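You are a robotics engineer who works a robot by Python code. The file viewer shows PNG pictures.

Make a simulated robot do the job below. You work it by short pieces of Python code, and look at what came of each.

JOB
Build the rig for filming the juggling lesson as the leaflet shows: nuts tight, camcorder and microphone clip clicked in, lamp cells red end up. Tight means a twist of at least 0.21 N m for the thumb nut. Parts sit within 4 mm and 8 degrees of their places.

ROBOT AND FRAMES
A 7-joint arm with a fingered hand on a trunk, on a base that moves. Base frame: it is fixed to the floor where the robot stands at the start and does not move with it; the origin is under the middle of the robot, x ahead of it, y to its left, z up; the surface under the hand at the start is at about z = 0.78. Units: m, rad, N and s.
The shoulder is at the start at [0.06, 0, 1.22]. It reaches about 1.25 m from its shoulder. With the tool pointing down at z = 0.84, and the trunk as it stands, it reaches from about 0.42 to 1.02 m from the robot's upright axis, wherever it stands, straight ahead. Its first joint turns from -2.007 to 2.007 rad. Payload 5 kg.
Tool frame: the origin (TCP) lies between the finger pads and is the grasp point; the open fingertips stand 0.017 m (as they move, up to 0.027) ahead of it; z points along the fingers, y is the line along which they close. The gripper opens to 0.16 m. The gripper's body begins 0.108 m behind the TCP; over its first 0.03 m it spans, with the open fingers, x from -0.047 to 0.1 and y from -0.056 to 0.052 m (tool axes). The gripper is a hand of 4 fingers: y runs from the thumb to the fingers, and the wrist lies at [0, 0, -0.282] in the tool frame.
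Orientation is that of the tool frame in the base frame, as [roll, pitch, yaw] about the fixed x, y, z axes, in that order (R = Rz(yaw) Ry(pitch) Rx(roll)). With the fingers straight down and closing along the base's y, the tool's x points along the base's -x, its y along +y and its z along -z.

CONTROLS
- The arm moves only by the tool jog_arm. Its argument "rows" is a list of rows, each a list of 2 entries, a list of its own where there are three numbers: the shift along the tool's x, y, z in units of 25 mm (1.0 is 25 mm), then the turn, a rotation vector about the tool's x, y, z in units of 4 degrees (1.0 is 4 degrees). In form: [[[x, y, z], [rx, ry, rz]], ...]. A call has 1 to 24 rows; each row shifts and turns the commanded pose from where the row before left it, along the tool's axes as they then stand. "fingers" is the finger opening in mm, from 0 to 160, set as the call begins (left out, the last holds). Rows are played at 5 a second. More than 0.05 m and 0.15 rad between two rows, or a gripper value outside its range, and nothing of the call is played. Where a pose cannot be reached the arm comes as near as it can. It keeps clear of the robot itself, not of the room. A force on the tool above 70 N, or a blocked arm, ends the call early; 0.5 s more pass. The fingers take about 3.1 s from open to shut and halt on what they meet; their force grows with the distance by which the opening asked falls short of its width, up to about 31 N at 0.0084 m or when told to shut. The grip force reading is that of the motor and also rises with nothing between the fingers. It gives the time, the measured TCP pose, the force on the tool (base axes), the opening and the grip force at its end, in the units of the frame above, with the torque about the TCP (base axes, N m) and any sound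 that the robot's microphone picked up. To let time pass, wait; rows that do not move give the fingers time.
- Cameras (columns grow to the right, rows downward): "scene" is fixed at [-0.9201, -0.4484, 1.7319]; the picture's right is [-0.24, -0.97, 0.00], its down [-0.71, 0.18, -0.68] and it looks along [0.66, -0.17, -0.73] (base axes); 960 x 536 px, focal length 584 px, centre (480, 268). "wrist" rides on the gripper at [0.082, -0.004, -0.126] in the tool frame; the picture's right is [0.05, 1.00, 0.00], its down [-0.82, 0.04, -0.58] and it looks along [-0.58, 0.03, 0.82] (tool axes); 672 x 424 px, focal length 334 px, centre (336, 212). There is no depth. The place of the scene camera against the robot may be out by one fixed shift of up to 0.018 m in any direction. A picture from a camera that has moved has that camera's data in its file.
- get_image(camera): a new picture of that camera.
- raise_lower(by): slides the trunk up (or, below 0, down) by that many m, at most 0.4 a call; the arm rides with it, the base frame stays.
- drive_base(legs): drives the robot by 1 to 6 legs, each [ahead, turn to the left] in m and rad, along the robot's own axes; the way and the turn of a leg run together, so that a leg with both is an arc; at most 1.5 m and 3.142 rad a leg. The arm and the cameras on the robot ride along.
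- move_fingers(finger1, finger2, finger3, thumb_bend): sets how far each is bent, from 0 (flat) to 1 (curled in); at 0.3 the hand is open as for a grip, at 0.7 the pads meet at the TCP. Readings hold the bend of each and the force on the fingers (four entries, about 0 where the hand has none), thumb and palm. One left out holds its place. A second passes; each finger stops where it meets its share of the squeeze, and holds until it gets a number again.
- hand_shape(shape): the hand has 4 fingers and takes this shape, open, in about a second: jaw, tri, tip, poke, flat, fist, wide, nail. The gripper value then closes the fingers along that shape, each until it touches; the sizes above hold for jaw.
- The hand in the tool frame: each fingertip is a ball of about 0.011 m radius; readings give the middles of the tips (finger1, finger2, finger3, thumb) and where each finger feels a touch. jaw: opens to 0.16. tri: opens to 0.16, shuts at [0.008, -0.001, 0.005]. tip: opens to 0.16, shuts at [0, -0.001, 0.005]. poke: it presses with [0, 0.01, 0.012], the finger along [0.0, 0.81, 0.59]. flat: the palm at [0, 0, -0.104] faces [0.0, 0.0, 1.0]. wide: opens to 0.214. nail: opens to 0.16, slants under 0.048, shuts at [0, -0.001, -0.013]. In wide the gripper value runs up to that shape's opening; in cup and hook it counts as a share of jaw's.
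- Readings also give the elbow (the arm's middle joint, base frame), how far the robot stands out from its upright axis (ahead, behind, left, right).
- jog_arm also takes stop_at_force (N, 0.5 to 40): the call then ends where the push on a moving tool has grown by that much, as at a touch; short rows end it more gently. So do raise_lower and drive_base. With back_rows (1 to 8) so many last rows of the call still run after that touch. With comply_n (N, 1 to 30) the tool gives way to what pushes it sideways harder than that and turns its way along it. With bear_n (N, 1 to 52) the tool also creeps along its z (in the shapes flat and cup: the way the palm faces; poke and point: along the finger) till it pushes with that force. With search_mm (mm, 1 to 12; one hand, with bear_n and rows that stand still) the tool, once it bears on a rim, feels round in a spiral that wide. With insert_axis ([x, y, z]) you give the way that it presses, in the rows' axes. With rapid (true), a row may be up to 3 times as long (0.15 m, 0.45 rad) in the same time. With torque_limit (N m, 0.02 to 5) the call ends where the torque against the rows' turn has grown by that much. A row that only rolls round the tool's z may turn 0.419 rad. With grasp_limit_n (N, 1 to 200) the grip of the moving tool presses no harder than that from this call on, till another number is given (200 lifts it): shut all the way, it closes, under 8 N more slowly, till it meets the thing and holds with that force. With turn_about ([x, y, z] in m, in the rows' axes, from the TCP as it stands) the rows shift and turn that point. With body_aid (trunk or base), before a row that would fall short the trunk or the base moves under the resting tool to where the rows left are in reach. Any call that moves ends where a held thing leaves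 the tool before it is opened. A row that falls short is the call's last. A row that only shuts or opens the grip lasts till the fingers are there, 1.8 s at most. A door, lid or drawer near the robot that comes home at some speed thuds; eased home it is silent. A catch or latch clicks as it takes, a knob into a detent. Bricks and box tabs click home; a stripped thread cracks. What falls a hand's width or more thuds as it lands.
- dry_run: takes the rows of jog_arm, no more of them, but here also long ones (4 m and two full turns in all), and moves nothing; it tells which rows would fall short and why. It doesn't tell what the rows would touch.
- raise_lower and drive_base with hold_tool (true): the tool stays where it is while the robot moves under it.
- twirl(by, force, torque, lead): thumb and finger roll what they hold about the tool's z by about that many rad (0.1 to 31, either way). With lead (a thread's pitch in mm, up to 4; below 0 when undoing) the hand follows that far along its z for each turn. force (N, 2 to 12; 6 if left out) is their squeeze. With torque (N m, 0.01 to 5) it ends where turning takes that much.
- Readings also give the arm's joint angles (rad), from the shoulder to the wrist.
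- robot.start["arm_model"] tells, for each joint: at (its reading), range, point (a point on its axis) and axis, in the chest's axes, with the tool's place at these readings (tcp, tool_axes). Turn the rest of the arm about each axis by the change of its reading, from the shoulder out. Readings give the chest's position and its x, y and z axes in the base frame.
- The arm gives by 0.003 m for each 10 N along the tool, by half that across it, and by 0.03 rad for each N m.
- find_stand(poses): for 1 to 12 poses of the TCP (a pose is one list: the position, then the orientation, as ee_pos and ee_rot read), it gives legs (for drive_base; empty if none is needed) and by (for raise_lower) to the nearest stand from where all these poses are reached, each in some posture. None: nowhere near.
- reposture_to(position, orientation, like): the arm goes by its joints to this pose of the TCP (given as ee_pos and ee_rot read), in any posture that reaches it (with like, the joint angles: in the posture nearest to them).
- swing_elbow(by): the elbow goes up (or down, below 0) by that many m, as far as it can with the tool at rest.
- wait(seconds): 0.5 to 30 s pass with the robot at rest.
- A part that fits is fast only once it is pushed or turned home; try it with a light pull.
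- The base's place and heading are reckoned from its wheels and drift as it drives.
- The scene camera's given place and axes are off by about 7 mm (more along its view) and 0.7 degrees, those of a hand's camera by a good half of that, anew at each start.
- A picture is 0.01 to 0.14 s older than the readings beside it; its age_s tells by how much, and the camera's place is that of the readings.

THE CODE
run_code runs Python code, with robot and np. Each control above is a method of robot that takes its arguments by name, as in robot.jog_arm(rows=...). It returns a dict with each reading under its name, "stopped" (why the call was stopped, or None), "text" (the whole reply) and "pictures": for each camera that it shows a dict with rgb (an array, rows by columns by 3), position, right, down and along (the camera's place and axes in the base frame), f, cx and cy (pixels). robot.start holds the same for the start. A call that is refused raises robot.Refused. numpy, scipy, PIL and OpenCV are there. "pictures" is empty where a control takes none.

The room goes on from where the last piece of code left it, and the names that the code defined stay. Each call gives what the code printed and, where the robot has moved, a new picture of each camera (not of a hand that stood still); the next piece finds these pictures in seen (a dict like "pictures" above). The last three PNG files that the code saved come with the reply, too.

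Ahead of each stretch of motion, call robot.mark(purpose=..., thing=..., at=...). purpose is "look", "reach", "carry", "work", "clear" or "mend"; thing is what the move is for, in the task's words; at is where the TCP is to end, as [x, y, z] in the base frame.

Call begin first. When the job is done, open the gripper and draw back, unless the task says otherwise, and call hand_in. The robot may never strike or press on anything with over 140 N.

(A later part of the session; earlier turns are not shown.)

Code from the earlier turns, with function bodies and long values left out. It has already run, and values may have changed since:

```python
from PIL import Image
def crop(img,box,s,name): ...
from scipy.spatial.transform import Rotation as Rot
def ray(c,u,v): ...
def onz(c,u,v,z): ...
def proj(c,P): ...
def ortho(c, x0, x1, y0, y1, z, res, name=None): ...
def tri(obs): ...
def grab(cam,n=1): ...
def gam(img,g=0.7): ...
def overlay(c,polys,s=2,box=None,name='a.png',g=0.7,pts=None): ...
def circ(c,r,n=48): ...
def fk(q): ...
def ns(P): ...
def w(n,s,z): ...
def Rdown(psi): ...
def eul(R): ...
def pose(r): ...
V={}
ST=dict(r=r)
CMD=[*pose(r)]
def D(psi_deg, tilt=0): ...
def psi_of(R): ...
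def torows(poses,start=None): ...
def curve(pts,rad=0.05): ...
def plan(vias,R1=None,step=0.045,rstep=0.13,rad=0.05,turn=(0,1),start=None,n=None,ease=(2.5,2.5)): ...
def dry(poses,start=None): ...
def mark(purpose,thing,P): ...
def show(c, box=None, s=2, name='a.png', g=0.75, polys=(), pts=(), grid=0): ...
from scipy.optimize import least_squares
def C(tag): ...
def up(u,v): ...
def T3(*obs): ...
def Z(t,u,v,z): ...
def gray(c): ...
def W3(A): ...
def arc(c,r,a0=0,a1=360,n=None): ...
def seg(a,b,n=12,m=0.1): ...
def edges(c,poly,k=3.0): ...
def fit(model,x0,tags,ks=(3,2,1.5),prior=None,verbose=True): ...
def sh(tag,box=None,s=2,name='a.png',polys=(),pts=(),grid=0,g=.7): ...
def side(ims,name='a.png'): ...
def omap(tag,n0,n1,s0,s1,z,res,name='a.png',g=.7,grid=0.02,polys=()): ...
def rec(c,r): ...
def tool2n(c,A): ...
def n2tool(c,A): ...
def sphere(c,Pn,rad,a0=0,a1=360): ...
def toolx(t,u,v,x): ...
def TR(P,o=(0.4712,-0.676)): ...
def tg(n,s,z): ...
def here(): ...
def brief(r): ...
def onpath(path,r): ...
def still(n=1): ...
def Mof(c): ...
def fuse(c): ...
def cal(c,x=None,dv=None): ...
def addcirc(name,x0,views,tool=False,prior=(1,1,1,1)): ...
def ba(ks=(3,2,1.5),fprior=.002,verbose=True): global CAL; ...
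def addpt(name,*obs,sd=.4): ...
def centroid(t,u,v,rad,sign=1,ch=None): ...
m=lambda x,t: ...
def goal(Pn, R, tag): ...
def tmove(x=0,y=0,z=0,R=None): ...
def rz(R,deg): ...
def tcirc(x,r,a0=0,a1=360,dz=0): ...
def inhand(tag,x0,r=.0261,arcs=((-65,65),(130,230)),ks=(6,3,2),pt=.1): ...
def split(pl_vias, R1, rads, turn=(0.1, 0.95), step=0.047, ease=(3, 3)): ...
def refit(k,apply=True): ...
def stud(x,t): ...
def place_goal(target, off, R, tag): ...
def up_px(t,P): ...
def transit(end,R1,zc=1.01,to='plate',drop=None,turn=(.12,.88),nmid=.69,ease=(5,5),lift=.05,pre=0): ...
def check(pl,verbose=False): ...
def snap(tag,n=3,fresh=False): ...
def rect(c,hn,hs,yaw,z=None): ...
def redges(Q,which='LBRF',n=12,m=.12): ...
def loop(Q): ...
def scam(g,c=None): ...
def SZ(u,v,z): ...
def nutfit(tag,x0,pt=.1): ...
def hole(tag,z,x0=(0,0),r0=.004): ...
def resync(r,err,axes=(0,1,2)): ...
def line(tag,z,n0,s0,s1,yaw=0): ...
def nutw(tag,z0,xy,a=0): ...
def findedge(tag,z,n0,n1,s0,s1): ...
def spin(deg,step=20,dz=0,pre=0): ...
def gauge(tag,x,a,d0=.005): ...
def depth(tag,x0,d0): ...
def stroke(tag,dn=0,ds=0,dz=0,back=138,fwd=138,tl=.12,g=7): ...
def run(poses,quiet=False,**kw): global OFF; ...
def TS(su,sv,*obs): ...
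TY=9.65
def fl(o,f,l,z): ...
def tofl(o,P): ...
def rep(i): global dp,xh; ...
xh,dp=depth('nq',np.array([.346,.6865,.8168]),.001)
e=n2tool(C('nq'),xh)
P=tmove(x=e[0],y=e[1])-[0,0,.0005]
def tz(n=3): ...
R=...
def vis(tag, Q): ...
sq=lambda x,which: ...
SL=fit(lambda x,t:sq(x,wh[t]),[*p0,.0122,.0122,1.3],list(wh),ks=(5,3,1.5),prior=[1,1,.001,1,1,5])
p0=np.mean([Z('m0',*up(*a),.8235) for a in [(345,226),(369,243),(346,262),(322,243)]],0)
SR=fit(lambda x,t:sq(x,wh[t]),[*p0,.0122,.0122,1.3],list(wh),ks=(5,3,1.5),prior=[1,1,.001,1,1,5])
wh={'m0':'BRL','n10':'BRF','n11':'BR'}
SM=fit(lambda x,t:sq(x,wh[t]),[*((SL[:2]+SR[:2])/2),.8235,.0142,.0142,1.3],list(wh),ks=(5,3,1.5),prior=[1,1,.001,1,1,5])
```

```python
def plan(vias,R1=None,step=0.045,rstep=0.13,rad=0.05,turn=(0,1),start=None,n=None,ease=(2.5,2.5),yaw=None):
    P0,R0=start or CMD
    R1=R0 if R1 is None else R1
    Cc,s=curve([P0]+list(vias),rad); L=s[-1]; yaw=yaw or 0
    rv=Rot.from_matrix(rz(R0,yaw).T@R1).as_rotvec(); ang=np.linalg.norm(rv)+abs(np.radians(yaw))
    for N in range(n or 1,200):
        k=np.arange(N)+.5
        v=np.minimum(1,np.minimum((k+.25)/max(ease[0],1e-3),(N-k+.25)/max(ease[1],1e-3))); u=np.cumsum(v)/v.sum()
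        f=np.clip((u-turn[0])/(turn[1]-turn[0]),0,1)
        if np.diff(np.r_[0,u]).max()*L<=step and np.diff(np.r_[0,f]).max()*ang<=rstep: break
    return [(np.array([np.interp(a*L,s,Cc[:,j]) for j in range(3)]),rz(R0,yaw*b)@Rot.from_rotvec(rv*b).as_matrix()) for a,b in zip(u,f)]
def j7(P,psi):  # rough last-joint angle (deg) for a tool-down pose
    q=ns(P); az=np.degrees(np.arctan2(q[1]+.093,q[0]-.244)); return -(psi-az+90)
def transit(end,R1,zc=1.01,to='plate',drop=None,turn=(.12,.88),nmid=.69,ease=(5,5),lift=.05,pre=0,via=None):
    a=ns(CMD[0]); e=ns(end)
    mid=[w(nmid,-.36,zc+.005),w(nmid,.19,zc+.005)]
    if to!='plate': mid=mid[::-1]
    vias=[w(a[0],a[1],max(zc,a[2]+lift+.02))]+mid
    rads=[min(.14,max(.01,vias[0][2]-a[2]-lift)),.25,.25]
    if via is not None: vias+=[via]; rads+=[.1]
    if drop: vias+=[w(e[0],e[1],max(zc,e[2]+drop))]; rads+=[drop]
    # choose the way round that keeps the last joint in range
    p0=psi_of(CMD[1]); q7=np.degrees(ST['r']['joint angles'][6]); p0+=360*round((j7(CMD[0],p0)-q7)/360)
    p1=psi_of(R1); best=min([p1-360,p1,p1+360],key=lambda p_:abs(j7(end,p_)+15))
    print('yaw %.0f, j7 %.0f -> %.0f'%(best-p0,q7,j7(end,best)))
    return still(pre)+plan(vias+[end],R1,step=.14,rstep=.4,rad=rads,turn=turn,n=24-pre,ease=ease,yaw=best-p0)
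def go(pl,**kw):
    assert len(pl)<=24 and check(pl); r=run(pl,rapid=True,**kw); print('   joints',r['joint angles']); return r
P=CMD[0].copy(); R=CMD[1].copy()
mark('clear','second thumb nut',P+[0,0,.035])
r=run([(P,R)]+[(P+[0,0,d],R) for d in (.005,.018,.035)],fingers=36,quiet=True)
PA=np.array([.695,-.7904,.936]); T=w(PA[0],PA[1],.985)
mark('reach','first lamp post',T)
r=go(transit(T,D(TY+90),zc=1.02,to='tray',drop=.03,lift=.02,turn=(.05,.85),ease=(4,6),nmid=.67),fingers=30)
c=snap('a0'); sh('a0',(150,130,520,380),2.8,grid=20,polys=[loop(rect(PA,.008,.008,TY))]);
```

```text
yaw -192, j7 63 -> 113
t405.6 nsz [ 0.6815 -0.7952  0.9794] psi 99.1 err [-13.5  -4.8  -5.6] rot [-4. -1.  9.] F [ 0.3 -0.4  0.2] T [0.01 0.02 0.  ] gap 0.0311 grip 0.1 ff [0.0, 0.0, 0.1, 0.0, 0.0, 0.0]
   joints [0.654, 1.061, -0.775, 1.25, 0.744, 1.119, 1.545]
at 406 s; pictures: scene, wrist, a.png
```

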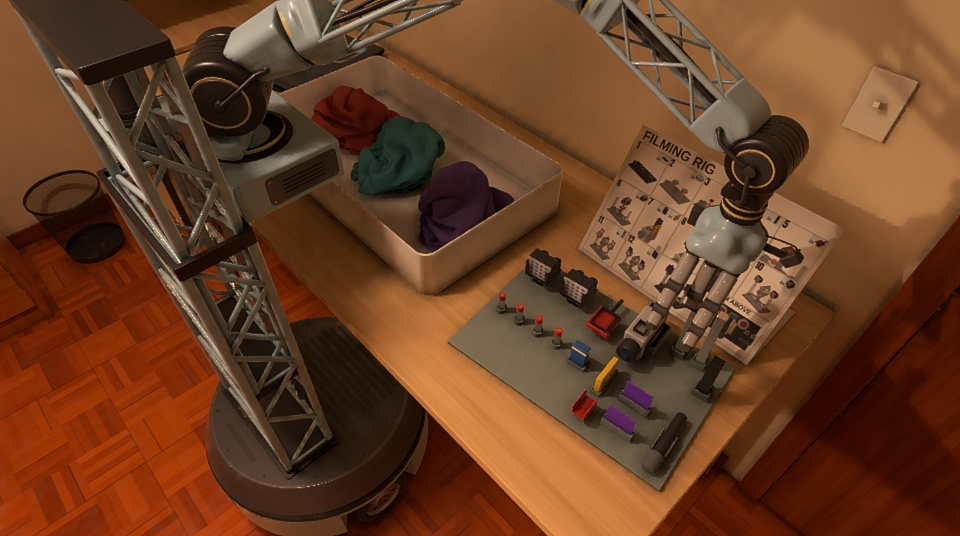

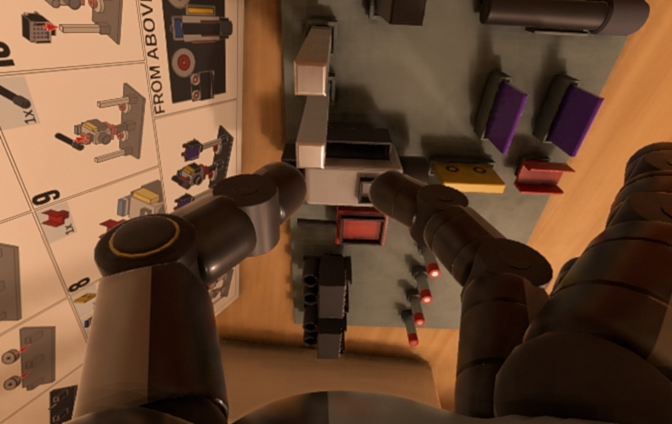

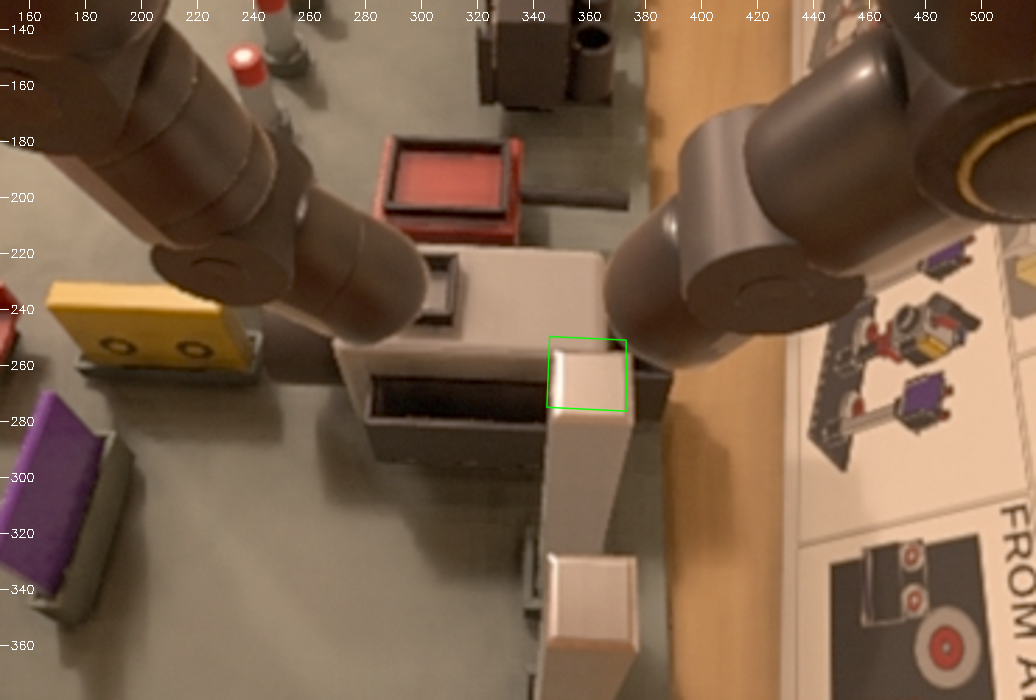

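```python
f=refit(2); V['a0']['cmd']=tuple(CMD); ST['err']=np.zeros(3); print('elbow',ns(np.array(ST['r']['elbow'])))
P_,e=T3(('a0',361,266.5),('t0',469,238)); print(P_,e)
xa=fit(lambda x,t:redges(rect(x[:3],x[3],x[3],x[4])),[*P_,.008,TY],['a0','t0'],ks=(3,2,1.5))
xb=fit(lambda x,t:redges(rect([x[0],x[1],xa[2]],x[2],x[2],x[3])),[*Z('a0',361.5,344.5,xa[2])[:2],.008,TY],['a0'],ks=(3,2,1.5))
im=gam(V['a0']['rgb'],.75)
a=np.array(Image.fromarray(im).crop((0,0,260,260)).transpose(Image.ROTATE_270).resize((1040,1040),Image.BICUBIC))
side([a])
```

```text
G rot [ 3.4697  1.0185 -8.5232] shift [-13.7525  -3.4187  -5.5894]
[[-1.  -0.9 -0.   3.8  0.5 -1.7]
 [ 1.   0.9  0.  -0.9 -4.   0.5]]
elbow [ 0.5985 -0.3762  1.4367]
[ 0.6965 -0.7914  0.934 ] [array([-0.3,  0.1]), array([-0.1, -0.2])]
fit [ 0.6964 -0.7909  0.9349  0.008  10.8584] sd [0.0001 0.0001 0.0001 0.     0.6009] rms 0.55
fit [ 0.704  -0.8331  0.0075 10.1643] sd [0.0001 0.0001 0.0001 1.1786] rms 0.66
at 406 s; pictures: a.png
```

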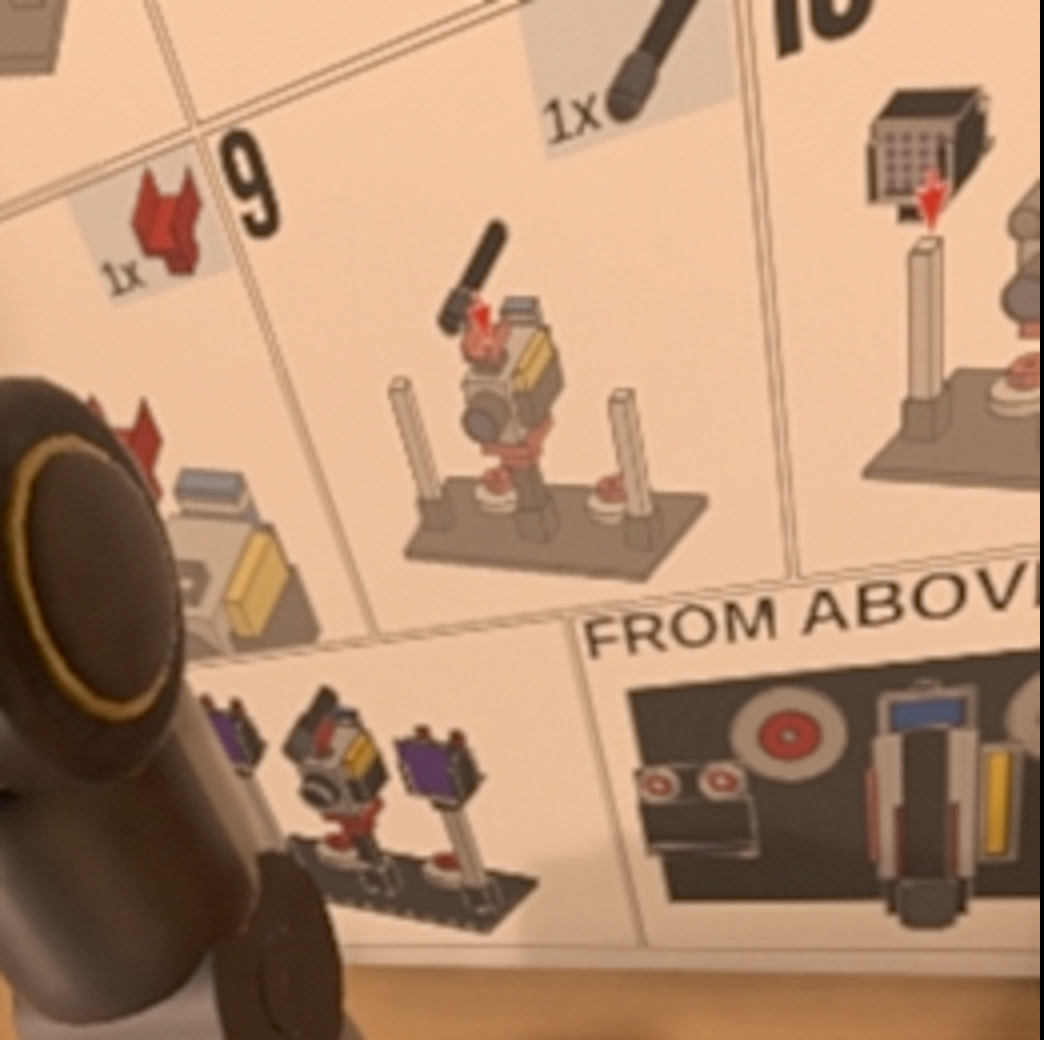

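```python
PA=xa[:3].copy(); PB=np.array([xb[0],xb[1],xa[2]])
P,R=place_goal([PA[0],PA[1],PA[2]-.012],[0,-.0005,0],D(TY+90),'a0')
mark('reach','first lamp post',P)
r=run(plan([P+[0,0,.035],P],R,step=.018,rad=.015,ease=(1,2)))
c=snap('a1',2); x=fit(lambda x,t:redges(rect([x[0],x[1],PA[2]],.008,.008,x[2])),[*PA[:2],TY],['a1'],ks=(5,3,1.5)); e=n2tool(C('a1'),[x[0],x[1],PA[2]]); print(e)
sh('a1',(260,150,420,330),3,polys=[loop(rect([x[0],x[1],PA[2]],.008,.008,x[2]))])
if np.hypot(e[0],e[1])<.004:
    P=tmove(x=e[0],y=e[1]+.0003)
    r=run([(P,R)]*2,quiet=True); r=run(still(2),fingers=0,grasp_limit_n=15); print(r['fingertips'])
    c=snap('a2',2); sh('a2',(260,150,420,330),3,'b.png')
```

```text
t407.0 nsz [ 0.6955 -0.7887  0.9207] psi 99.7 err [ 0.1  0.7 -1.8] rot [ 4. -2.  0.] F [-0.3  0.1  0.4] T [0.   0.01 0.05] gap 0.0311 grip 0.1 ff [0.0, 0.1, 0.1, 0.1, 0.1, 0.0]
fit [ 0.6965 -0.7914  9.7333] sd [0.     0.0001 0.5683] rms 0.17
[ 0.0029 -0.0004 -0.0139]
t409.4 nsz [ 0.6959 -0.7912  0.9229] psi 99.7 err [-0.   1.   0.4] rot [ 4. -2.  0.] F [-0.2  0.7 -0.6] T [ 0.    0.   -0.02] gap 0.0137 grip 15.1 ff [0.0, 12.2, 0.0, 0.0, 12.2, 0.1]
   > mean force: [0.04, -0.07, 0.09]
   > touch: [-, [-0.0001, 0.007, 0.0049], -, [-0.0001, -0.0096, 0.0031]]
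[[0.0298, 0.1065, 0.0004], [-0.0005, 0.0153, 0.0042], [-0.0296, 0.106, -0.0013], [0.0004, -0.0182, 0.0036]]
at 409 s; pictures: scene, wrist, a.png, b.png
```

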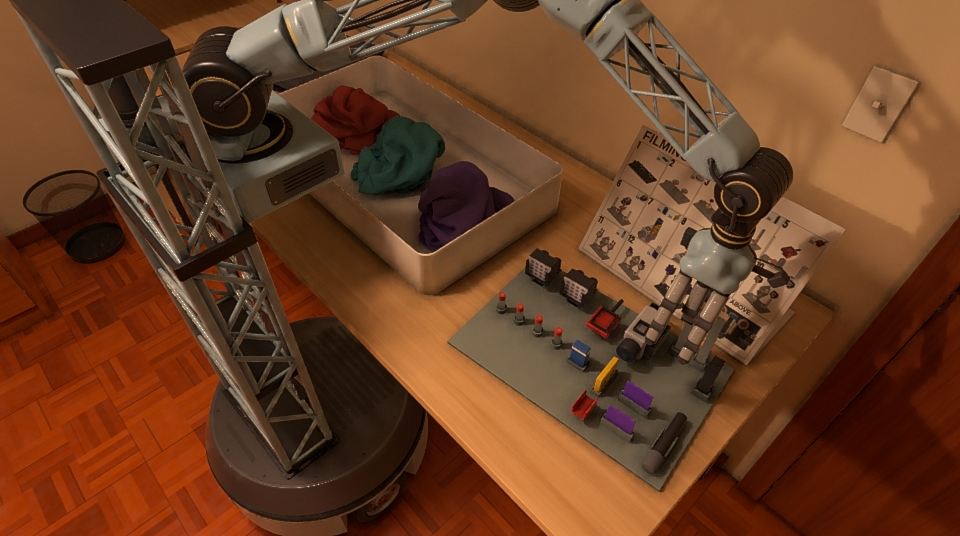

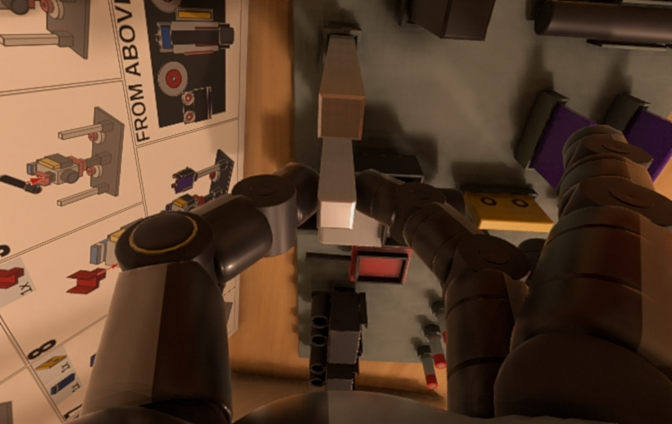

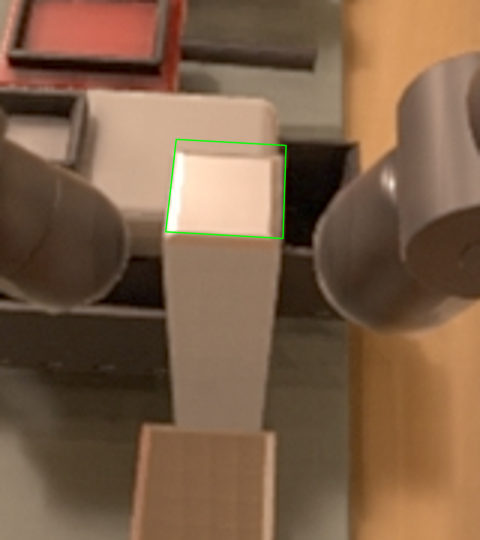

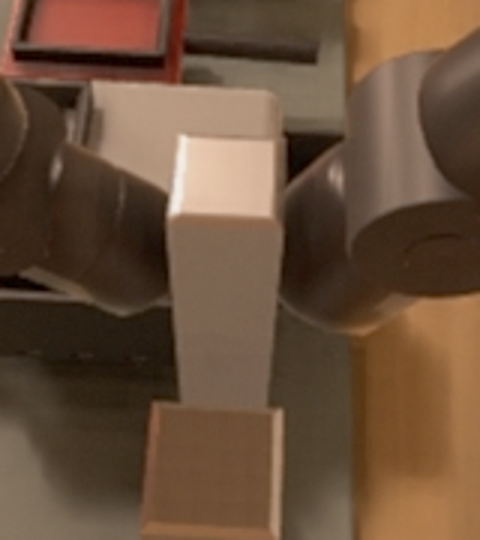

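```python
def lift(h,first=(.002,.007,.016),step=.03,**kw):
    P=CMD[0].copy(); R=CMD[1]; ds=list(first)
    while ds[-1]<h-1e-6: ds.append(min(h,ds[-1]+min(step,ds[-1])))
    return run([(P+[0,0,d],R) for d in ds],**kw)
PY=1.6
T=w(SL[0],SL[1]-.018,.985)
mark('carry','first lamp post',T)
r=lift(.10); c=snap('a3',2)
if not r['stopped'] and r['finger_gap']>.01:
    r=go(transit(T,D(PY-90),zc=1.085,drop=.06,lift=.02,turn=(.1,.88),ease=(4,7),nmid=.68))
    c=snap('a4'); side([sh('a3',(280,170,400,390),3.6,None,grid=20),sh('a4',(260,170,420,390),3.6,None,g=.55,grid=20)])
```

```text
t411.3 nsz [ 0.695  -0.7926  1.0248] psi 99.7 err [-0.9 -0.4  2.3] rot [ 4. -0.  0.] F [ 0.2  0.4 -0.7] T [-0.   -0.01  0.  ] gap 0.0137 grip 15.1 ff [0.0, 12.2, 0.1, 0.0, 12.1, 0.0]
   > touch: [-, [0.0002, 0.0068, 0.0048], -, [-0.0002, -0.0097, 0.0032]]
yaw 172, j7 89 -> 85
t417.5 nsz [0.2969 0.7187 0.9833] psi -88.3 err [ 1.6  2.5 -1.7] rot [-1.  0. -1.] F [ 0.2  0.9 -0.5] T [-0.01  0.02  0.  ] gap 0.0138 grip 14.5 ff [0.1, 13.1, 0.1, 0.1, 13.1, 0.0]
   > touch: [-, [0.0003, 0.0081, 0.0051], -, [-0.0005, -0.008, 0.0038]]
   joints [-1.459, 0.887, 0.0, 1.316, 0.0, 0.941, 1.477]
at 418 s; pictures: scene, wrist, a.png
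```

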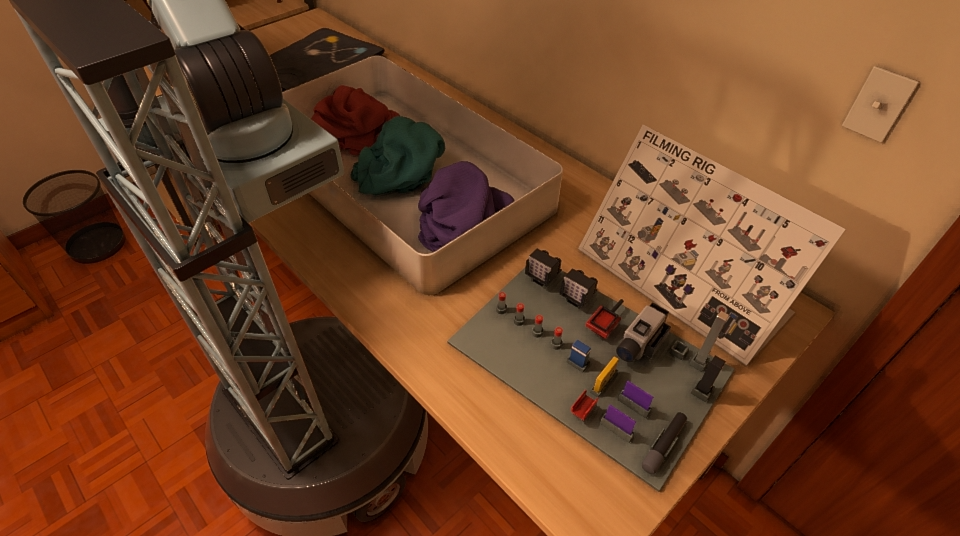

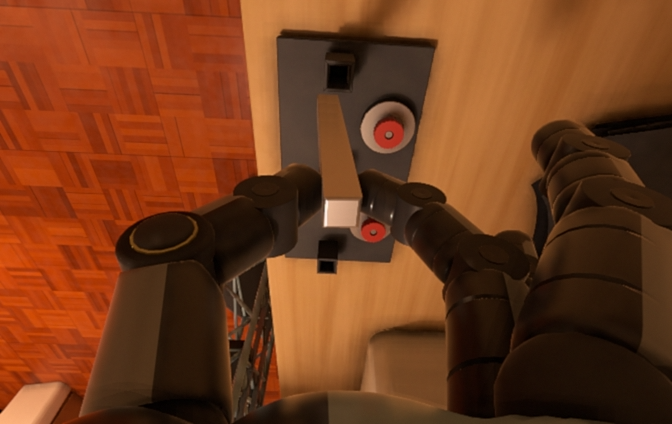

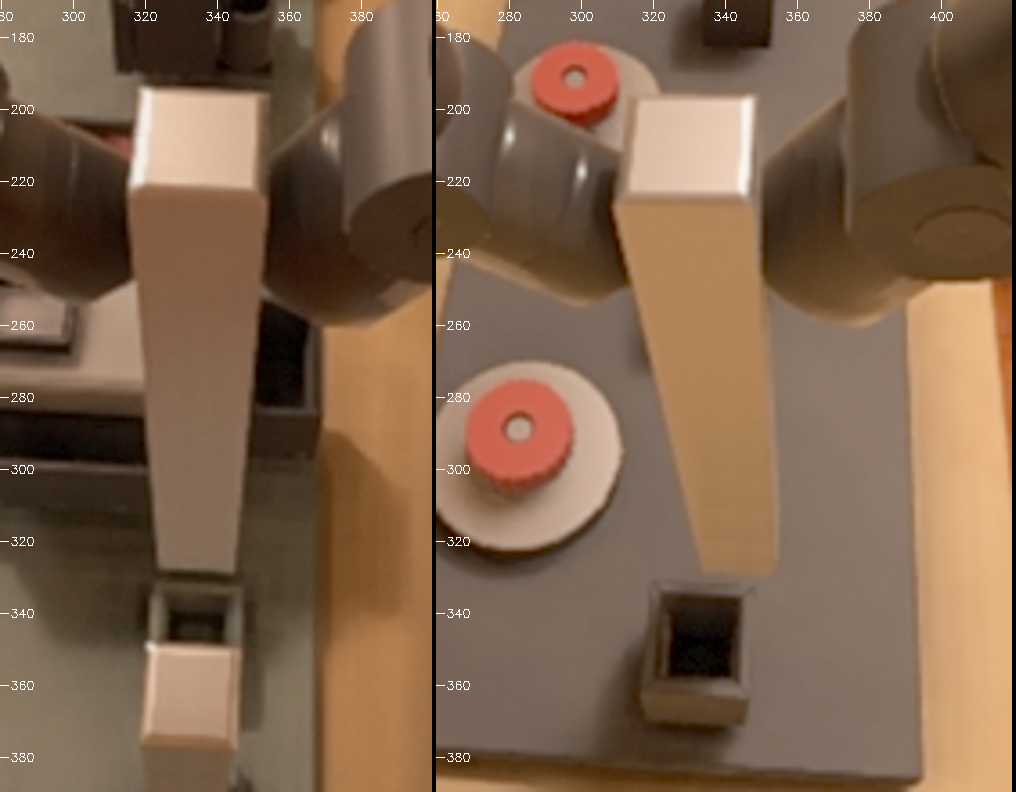

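```python
def body(x,A): return np.asarray(A,float)@Rot.from_rotvec(x[3:6]).as_matrix().T+x[:3]
def heldfit(tag,E,x0,prior=(.005,.005,.001,.1,.1,.1),ks=(6,3,2,1.5)):
    k=C(tag); x=fit(lambda x,t:[tool2n(k,body(x,e)) for e in E],x0,[tag],ks=ks,prior=list(prior)); return x
def heldpolys(tag,E,x): return [tool2n(C(tag),body(x,e)) for e in E]
def postE(h,L,c=.001):
    t=h-c
    return [seg([h,h,.02],[h,h,L-.002],25,0),seg([h,-h,.02],[h,-h,L-.002],25,0),seg([h,-h,L-c],[h,h,L-c],8,.15),seg([-t,-t,0],[-t,t,0],8,.15),seg([t,h,c],[-t,h,c],8,.15),seg([t,-h,c],[-t,-h,c],8,.15)]
EP=postE(.008,.148)
x3=heldfit('a3',EP,[0,0,-.012,0,0,0])
x4=heldfit('a4',EP,[x3[0],x3[1]+.002,x3[2],.06,0,0]); print('bottom',body(x3,[0,0,.148]),body(x4,[0,0,.148]))
def sockfit(tags,S,hi=.0083,ho=.012,which='LBRF',ks=(4,2,1.5)):
    m=lambda x,t:redges(rect([x[0],x[1],S[2]],ho,ho,x[2]),which)+redges(rect([x[0],x[1],S[2]-.002],hi,hi,x[2]),which)
    x=fit(m,[S[0],S[1],PY],tags,ks=ks,prior=[1,1,.3]); return np.array([x[0],x[1],S[2]])
SL=sockfit(['a4'],[.2955,.7345,.8222])
sh('a4',(270,180,400,385),4.2,g=.55,polys=heldpolys('a4',EP,x4)+[loop(rect(SL,.012,.012,PY)),loop(rect(SL-[0,0,.002],.0083,.0083,PY))]);
```

```text
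fit [ 0.002  -0.0004 -0.0157 -0.001   0.0011 -0.0203] sd [0.0004 0.0001 0.0006 0.0009 0.0023 0.0117] rms 0.28
fit [ 0.0038  0.0024 -0.0163  0.0754  0.0251 -0.1017] sd [0.0005 0.0001 0.0007 0.0014 0.0027 0.0145] rms 0.46
bottom [ 0.0022 -0.0003  0.1323] [ 0.0069 -0.0089  0.1312]
fit [0.2948 0.7347 1.3986] sd [0.0001 0.0001 0.4557] rms 0.74
at 418 s; pictures: a.png
```

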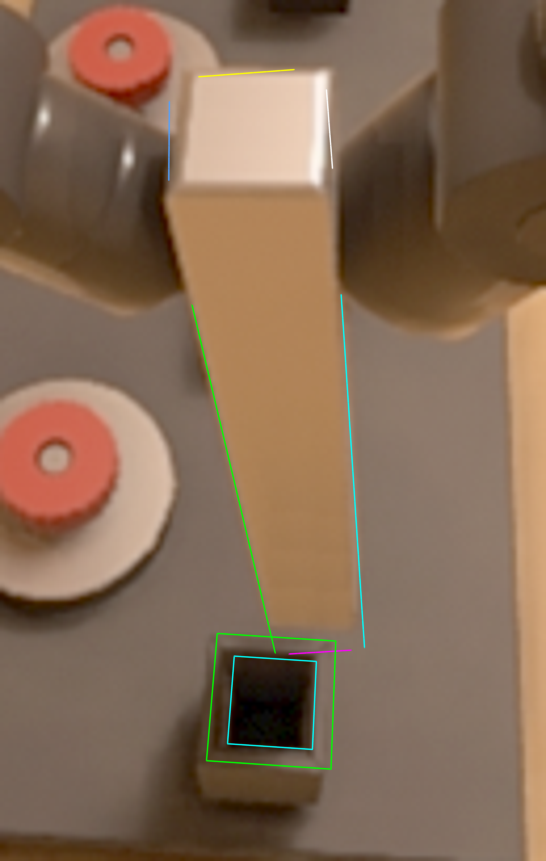

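```python
def pnp(tag,pts,uvs,x0,prior):
    k=C(tag); x0=np.array(x0,float)
    res=lambda x:np.r_[(proj(k,W3(tool2n(k,body(x,pts))))-np.array([up(*a) for a in uvs])).ravel()/.5,(x-x0)/np.array(prior)]
    s=least_squares(res,x0,x_scale='jac'); print('pnp',s.x,np.round(s.fun[:2*len(pts)]*.5,1)); return s.x
L=.150; cp=[[.008,.008,L-.001],[.008,-.008,L-.001],[.008,.008,.001],[.008,-.008,.001]]
pr=[.005,.005,.0004,.2,.2,.02]
x3=pnp('a3',cp,[(323.3,328.3),(345.3,328.6),(315.5,223.5),(353.7,224.5)],[0,0,-.0139,0,0,0],pr)
x4=pnp('a4',cp,[(333.3,328.7),(354.8,329.3),(309.5,225.5),(349,226)],[0,0,-.0139,0,0,0],pr)
EP=postE(.008,L)
x4=heldfit('a4',EP,x4,ks=(1.5,1.2),prior=(.005,.005,.0002,.1,.1,.01)); print('bottom',body(x3,[0,0,L]),body(x4,[0,0,L]))
sh('a4',(290,180,380,345),4.2,g=.55,polys=heldpolys('a4',EP,x4));
```

```text
pnp [ 0.0003 -0.0002 -0.0139  0.002   0.0067 -0.0203] [-0.7  0.3  0.7 -0.3  0.1  0.2 -0.1 -0.2]
pnp [ 0.0014  0.0019 -0.014   0.0678  0.0002 -0.0058] [-0.4  0.1  0.4 -0.1 -0.5 -0.   0.5 -0. ]
fit [ 0.0053  0.0016 -0.0182  0.0661 -0.0179 -0.0085] sd [0.0006 0.0001 0.0007 0.001  0.0027 0.0094] rms 0.75
bottom [ 0.0013 -0.0005  0.1361] [ 0.0025 -0.0083  0.1314]
at 418 s; pictures: a.png
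```

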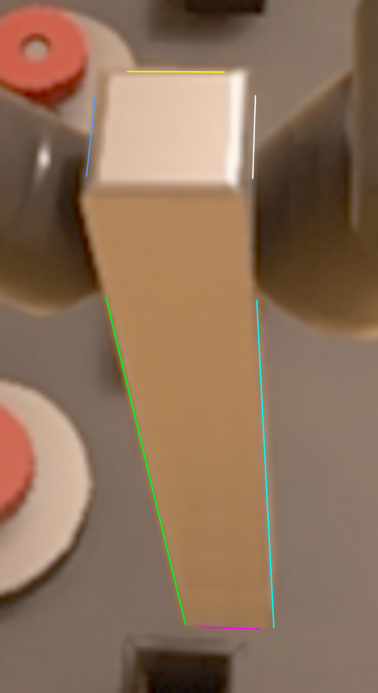

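```python
def part_goal(tag,xp,feat,target,psi):
    # xp: part pose in the tool; feat: point in part axes; bring it to target with the part upright at psi
    R=D(psi)@Rot.from_rotvec(xp[3:6]).as_matrix().T
    return place_goal(target,body(xp,feat),R,tag)
x4=np.array([.0014,.0019,-.014,.067,0,-.006])
P,R=part_goal('a4',x4,[0,0,L],SL+[0,0,.006],PY-90)
mark('carry','first lamp post',P-[0,0,.038])
r=run(plan([P],R,step=.012,ease=(1.5,2)))
c=snap('a5'); k=C('a5'); print('foot',tool2n(k,body(x4,[0,0,L])),'socket',SL)
side([sh('a5',(tool2n(k,body(x4,[0,0,L])),(32,36)),8,None,g=.55,grid=10),sh('a5',(tool2n(k,body(x4,[0,0,L])),(32,36)),8,None,g=.55,polys=heldpolys('a5',EP[:3],x4)+[loop(rect(SL,.012,.012,PY))])])
```

```text
t419.5 nsz [0.2942 0.7327 0.9642] psi -88.7 err [ 1.4  1.7 -1.8] rot [-2. -3. -1.] F [ 0.2  0.4 -1.1] T [0.   0.01 0.  ] gap 0.0128 grip 14.4 ff [0.1, 12.7, 0.1, 0.1, 12.8, 0.0]
   > touch: [-, [-0.0001, 0.0078, 0.0047], -, [-0.0004, -0.0078, 0.0035]]
foot [0.2944 0.7331 0.8291] socket [0.2948 0.7347 0.8222]
at 420 s; pictures: scene, wrist, a.png
```

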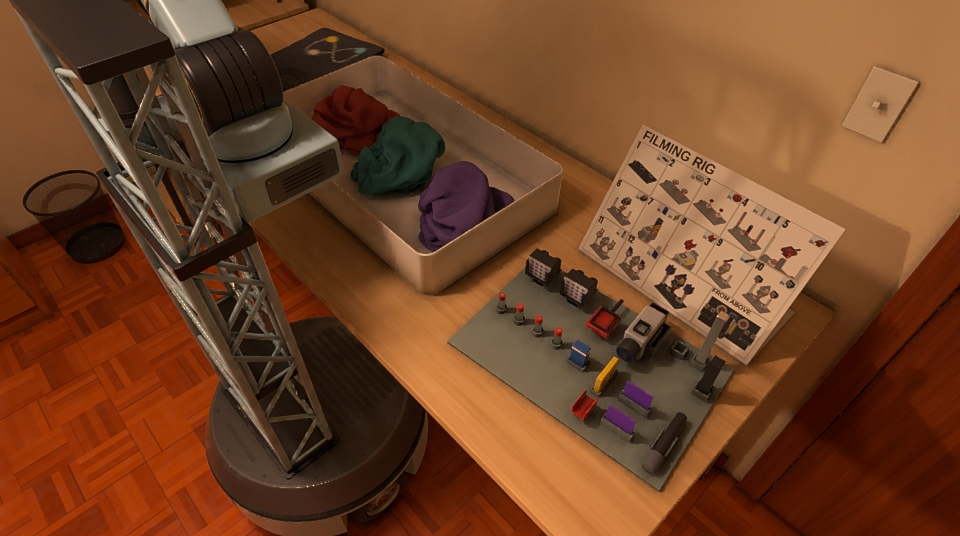

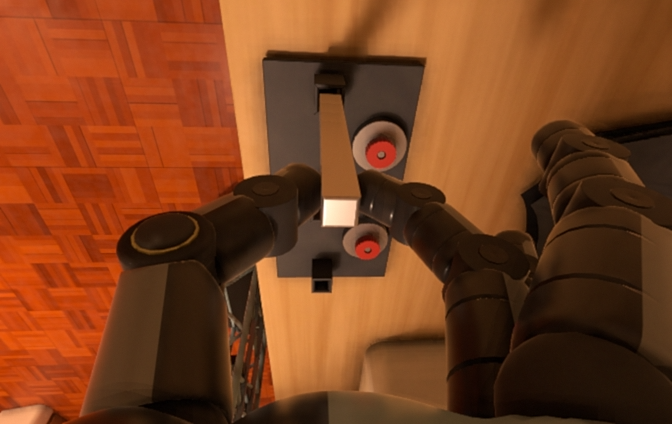

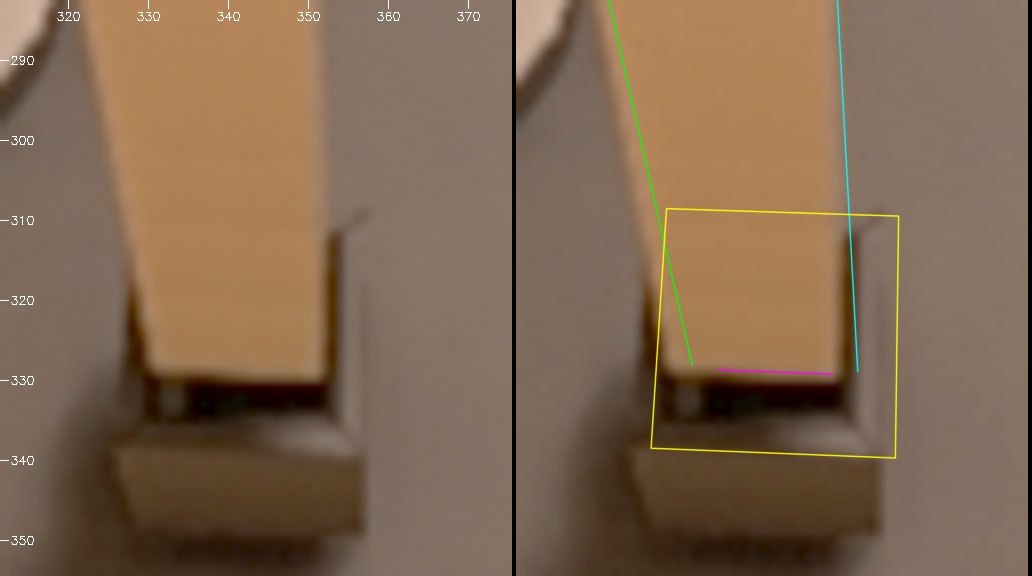

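```python
import inspect
print(CMD[0], ns(CMD[0]))
```

```text
[0.7819 0.0928 0.966 ] [0.2928 0.7309 0.966 ]
at 420 s; pictures: none, as the robot has not moved
```

```python
k=C('a5'); print(ns(k['P']), ns(CMD[0]), ST['err'])
sh('a5',(270,250,420,400),6,'a.png')
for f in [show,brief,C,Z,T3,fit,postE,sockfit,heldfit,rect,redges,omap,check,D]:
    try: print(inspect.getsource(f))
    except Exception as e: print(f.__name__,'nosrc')
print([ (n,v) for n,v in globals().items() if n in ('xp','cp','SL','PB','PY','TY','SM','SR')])
```

```text
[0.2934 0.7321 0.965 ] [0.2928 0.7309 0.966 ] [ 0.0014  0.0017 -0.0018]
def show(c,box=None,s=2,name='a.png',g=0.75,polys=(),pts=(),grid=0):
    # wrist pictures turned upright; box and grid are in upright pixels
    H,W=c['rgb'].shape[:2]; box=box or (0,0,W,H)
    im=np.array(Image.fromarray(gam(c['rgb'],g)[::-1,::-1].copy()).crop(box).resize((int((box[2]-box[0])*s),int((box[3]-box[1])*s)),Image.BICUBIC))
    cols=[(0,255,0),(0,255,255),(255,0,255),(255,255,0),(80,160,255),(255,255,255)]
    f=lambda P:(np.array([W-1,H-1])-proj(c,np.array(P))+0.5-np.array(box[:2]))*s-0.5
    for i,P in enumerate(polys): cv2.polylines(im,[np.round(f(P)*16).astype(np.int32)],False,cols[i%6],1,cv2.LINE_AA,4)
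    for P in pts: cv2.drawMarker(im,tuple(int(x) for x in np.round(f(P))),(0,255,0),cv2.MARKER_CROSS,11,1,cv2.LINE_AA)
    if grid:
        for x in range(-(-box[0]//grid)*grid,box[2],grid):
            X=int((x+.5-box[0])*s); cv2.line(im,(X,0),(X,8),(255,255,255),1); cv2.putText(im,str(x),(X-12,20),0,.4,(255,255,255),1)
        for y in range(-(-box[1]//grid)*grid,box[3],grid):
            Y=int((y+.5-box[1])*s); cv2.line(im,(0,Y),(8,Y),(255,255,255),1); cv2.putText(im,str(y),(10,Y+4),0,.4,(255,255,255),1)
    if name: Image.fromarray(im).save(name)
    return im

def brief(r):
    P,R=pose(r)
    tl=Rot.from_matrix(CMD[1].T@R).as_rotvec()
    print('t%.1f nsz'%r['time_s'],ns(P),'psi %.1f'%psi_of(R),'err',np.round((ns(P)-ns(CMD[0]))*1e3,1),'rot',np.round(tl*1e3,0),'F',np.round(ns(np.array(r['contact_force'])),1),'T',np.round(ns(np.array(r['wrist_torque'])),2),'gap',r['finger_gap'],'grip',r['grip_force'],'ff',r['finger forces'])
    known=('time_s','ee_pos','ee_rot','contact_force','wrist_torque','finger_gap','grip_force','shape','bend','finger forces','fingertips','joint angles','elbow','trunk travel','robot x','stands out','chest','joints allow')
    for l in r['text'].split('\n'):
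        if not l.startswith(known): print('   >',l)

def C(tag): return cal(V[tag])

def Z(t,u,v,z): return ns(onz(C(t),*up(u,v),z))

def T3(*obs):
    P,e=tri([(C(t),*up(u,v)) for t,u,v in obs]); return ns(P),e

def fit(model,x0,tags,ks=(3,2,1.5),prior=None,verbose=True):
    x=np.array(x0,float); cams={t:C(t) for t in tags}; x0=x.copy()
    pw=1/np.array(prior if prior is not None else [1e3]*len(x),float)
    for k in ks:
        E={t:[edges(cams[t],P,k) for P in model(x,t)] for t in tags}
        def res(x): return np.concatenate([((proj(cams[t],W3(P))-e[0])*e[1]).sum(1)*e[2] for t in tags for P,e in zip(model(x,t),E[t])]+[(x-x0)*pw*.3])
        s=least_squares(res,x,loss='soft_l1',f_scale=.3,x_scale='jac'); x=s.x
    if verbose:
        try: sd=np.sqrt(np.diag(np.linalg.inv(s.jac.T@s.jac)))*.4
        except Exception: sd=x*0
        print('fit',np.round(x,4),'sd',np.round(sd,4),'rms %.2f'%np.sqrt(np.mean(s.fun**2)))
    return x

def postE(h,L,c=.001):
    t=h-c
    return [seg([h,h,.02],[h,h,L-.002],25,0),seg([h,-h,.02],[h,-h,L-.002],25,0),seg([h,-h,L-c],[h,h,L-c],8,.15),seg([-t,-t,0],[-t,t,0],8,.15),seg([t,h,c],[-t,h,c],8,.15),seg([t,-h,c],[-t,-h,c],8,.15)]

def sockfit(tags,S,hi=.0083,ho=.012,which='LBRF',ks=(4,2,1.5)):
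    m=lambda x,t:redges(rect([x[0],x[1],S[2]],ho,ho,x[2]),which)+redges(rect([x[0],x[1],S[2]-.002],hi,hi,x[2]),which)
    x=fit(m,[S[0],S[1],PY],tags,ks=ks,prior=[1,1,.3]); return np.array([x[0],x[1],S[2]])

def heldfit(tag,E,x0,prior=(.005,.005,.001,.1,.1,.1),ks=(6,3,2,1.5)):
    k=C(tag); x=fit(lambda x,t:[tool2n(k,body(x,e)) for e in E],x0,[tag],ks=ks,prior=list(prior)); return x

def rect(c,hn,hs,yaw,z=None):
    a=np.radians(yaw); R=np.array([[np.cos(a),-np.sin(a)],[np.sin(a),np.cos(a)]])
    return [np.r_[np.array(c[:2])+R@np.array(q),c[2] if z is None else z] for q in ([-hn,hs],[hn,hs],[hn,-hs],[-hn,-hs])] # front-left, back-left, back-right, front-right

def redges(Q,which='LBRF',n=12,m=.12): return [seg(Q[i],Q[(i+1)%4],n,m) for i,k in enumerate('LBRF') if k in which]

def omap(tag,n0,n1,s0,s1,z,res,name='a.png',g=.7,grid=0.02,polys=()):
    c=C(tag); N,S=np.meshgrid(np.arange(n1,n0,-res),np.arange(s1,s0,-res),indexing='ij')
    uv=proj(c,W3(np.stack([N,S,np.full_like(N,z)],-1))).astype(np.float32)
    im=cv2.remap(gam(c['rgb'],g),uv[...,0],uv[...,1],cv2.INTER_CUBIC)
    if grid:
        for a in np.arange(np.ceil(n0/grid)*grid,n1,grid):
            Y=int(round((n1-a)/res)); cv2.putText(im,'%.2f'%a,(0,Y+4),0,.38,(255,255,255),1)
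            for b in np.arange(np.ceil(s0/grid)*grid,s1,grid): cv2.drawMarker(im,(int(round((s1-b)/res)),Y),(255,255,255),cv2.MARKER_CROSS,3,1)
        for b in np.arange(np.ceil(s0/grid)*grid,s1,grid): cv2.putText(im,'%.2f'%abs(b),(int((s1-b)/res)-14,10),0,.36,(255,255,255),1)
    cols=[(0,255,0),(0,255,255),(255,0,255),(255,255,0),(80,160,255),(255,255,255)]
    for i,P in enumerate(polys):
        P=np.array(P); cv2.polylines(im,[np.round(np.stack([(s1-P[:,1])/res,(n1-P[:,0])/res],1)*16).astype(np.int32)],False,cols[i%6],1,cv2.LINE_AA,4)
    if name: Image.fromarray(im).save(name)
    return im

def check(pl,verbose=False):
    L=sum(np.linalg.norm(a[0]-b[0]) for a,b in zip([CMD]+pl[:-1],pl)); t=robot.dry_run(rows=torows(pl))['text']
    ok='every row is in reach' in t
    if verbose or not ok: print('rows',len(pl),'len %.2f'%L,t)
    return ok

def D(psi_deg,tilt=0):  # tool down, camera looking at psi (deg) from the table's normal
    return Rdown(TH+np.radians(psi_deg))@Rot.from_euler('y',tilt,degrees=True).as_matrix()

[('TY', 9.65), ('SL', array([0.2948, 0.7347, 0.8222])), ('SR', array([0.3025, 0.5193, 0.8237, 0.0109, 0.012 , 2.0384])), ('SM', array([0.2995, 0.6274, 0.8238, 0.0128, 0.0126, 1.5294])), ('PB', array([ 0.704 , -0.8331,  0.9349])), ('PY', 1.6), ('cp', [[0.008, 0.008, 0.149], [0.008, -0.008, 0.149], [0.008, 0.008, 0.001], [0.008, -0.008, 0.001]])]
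at 420 s; pictures: a.png
```

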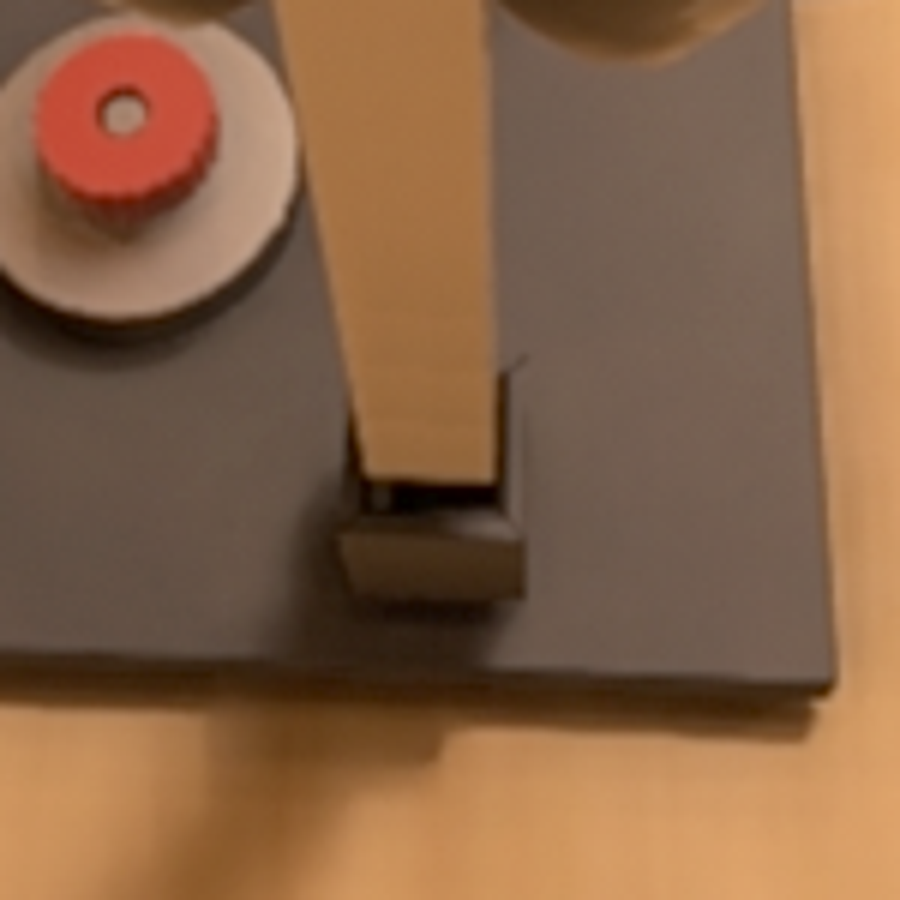

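```python
x=pnp('a5',cp[:2],[(352.5,329.7),(330,329.7)],xa if 'xa' in globals() else np.r_[0,0,-.014,0.06,0,0],[.002,.003,.0005,.03,.03,.03]) if False else None
for z in (0.826,0.828,0.830):
    print(z,Z('a5',330,329.7,z),Z('a5',352.5,329.7,z))
print(Z('a5',341,335,.820),Z('a5',326,339,.822),Z('a5',357,340,.822),Z('a5',357,309,.822))
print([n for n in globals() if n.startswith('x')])
```

```text
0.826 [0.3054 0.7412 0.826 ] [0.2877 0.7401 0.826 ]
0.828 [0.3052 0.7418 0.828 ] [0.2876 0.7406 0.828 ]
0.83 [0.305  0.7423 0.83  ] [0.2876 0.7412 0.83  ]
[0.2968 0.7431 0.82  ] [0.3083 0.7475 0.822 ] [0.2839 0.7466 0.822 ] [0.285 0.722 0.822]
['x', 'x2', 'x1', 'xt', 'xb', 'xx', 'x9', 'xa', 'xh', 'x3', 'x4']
at 420 s; pictures: none, as the robot has not moved
```

```python
P0=CMD[0]+W3([-.0002,.0013,0]); R=CMD[1]
mark('carry','grey post',P0+[0,0,-.039])
r=run([(P0+[0,0,-d],R) for d in (.002,.005,.008,.012,.017,.022,.027,.032,.036,.039,.042)],stop_at_force=4)
```

```text
t422.6 nsz [0.2924 0.7325 0.9242] psi -88.7 err [-0.2  0.3 -1.8] rot [-2. -5. -1.] F [ 1.4  1.1 -0.3] T [-0.03 -0.01 -0.01] gap 0.0124 grip 14.9 ff [0.1, 13.5, 0.1, 0.0, 12.6, 0.1]
   > touch: [-, [-0.0002, 0.0081, 0.0061], -, [0.0003, -0.0077, 0.0034]]
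   > stopped in row 11: the force on the tool changed by as much as was asked; the commanded pose now lies on the row's line, as far along as the tool got
at 423 s; pictures: scene, wrist
```

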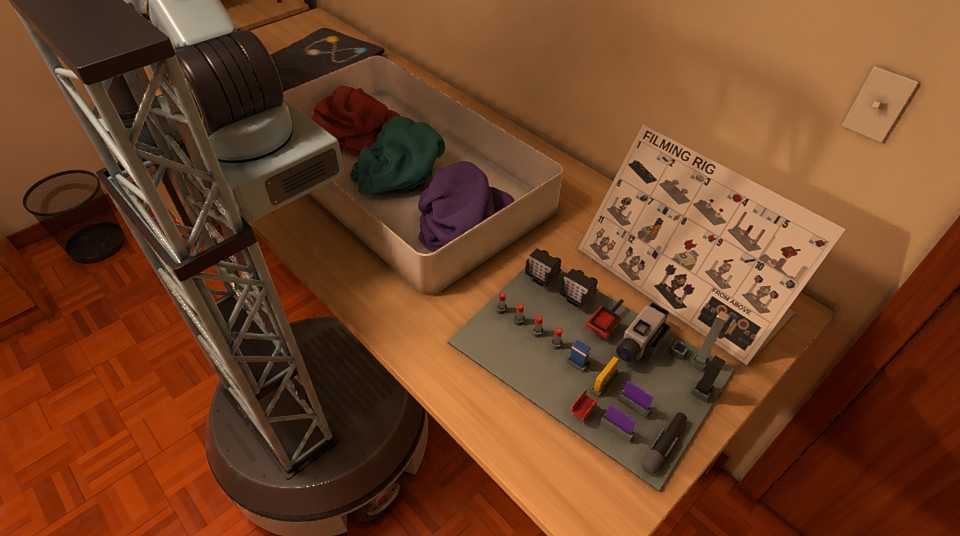

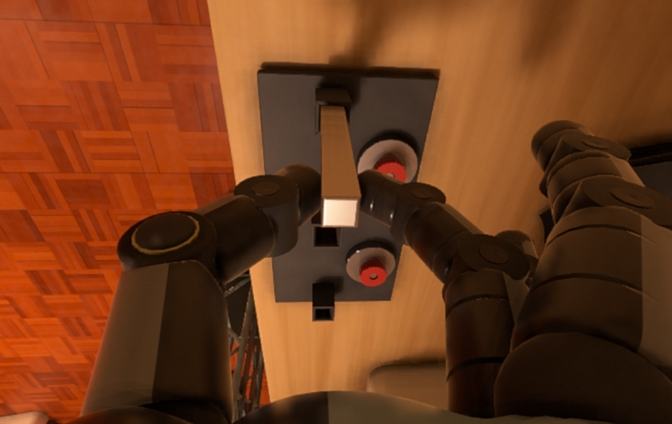

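```python
snap('a6')
mark('clear','grey post',CMD[0]+[0,0,.05])
r=run(still(3),fingers=30)
print([ (ns(V[t]['cmd'][0]),psi_of(V[t]['cmd'][1]),ns(C(t)['P'])) for t in ('a0','a1','a2','a3')])
snap('a7')
sh('a7',(250,150,450,380),4,'a.png')
```

```text
t424.7 nsz [0.2922 0.7326 0.9244] psi -88.7 err [-0.4  0.4 -1.6] rot [ 1. -3. -2.] F [-0.5 -0.3 -0.8] T [0.01 0.03 0.01] gap 0.0321 grip 0.0 ff [0.0, 0.0, 0.1, 0.1, 0.1, 0.0]
   > mean force: [0.1, -0.44, 0.2]
[(array([ 0.6812, -0.7938,  0.9794]), np.float64(99.1616089829148), array([ 0.6818, -0.7954,  0.9798])), (array([ 0.6954, -0.7894,  0.9225]), np.float64(99.67158096875357), array([ 0.6957, -0.7885,  0.921 ])), (array([ 0.6959, -0.7922,  0.9225]), np.float64(99.67158096875357), array([ 0.695 , -0.7916,  0.9224])), (array([ 0.6959, -0.7922,  1.0225]), np.float64(99.67158096875357), array([ 0.6946, -0.7927,  1.0252]))]
at 425 s; pictures: scene, wrist, a.png
```

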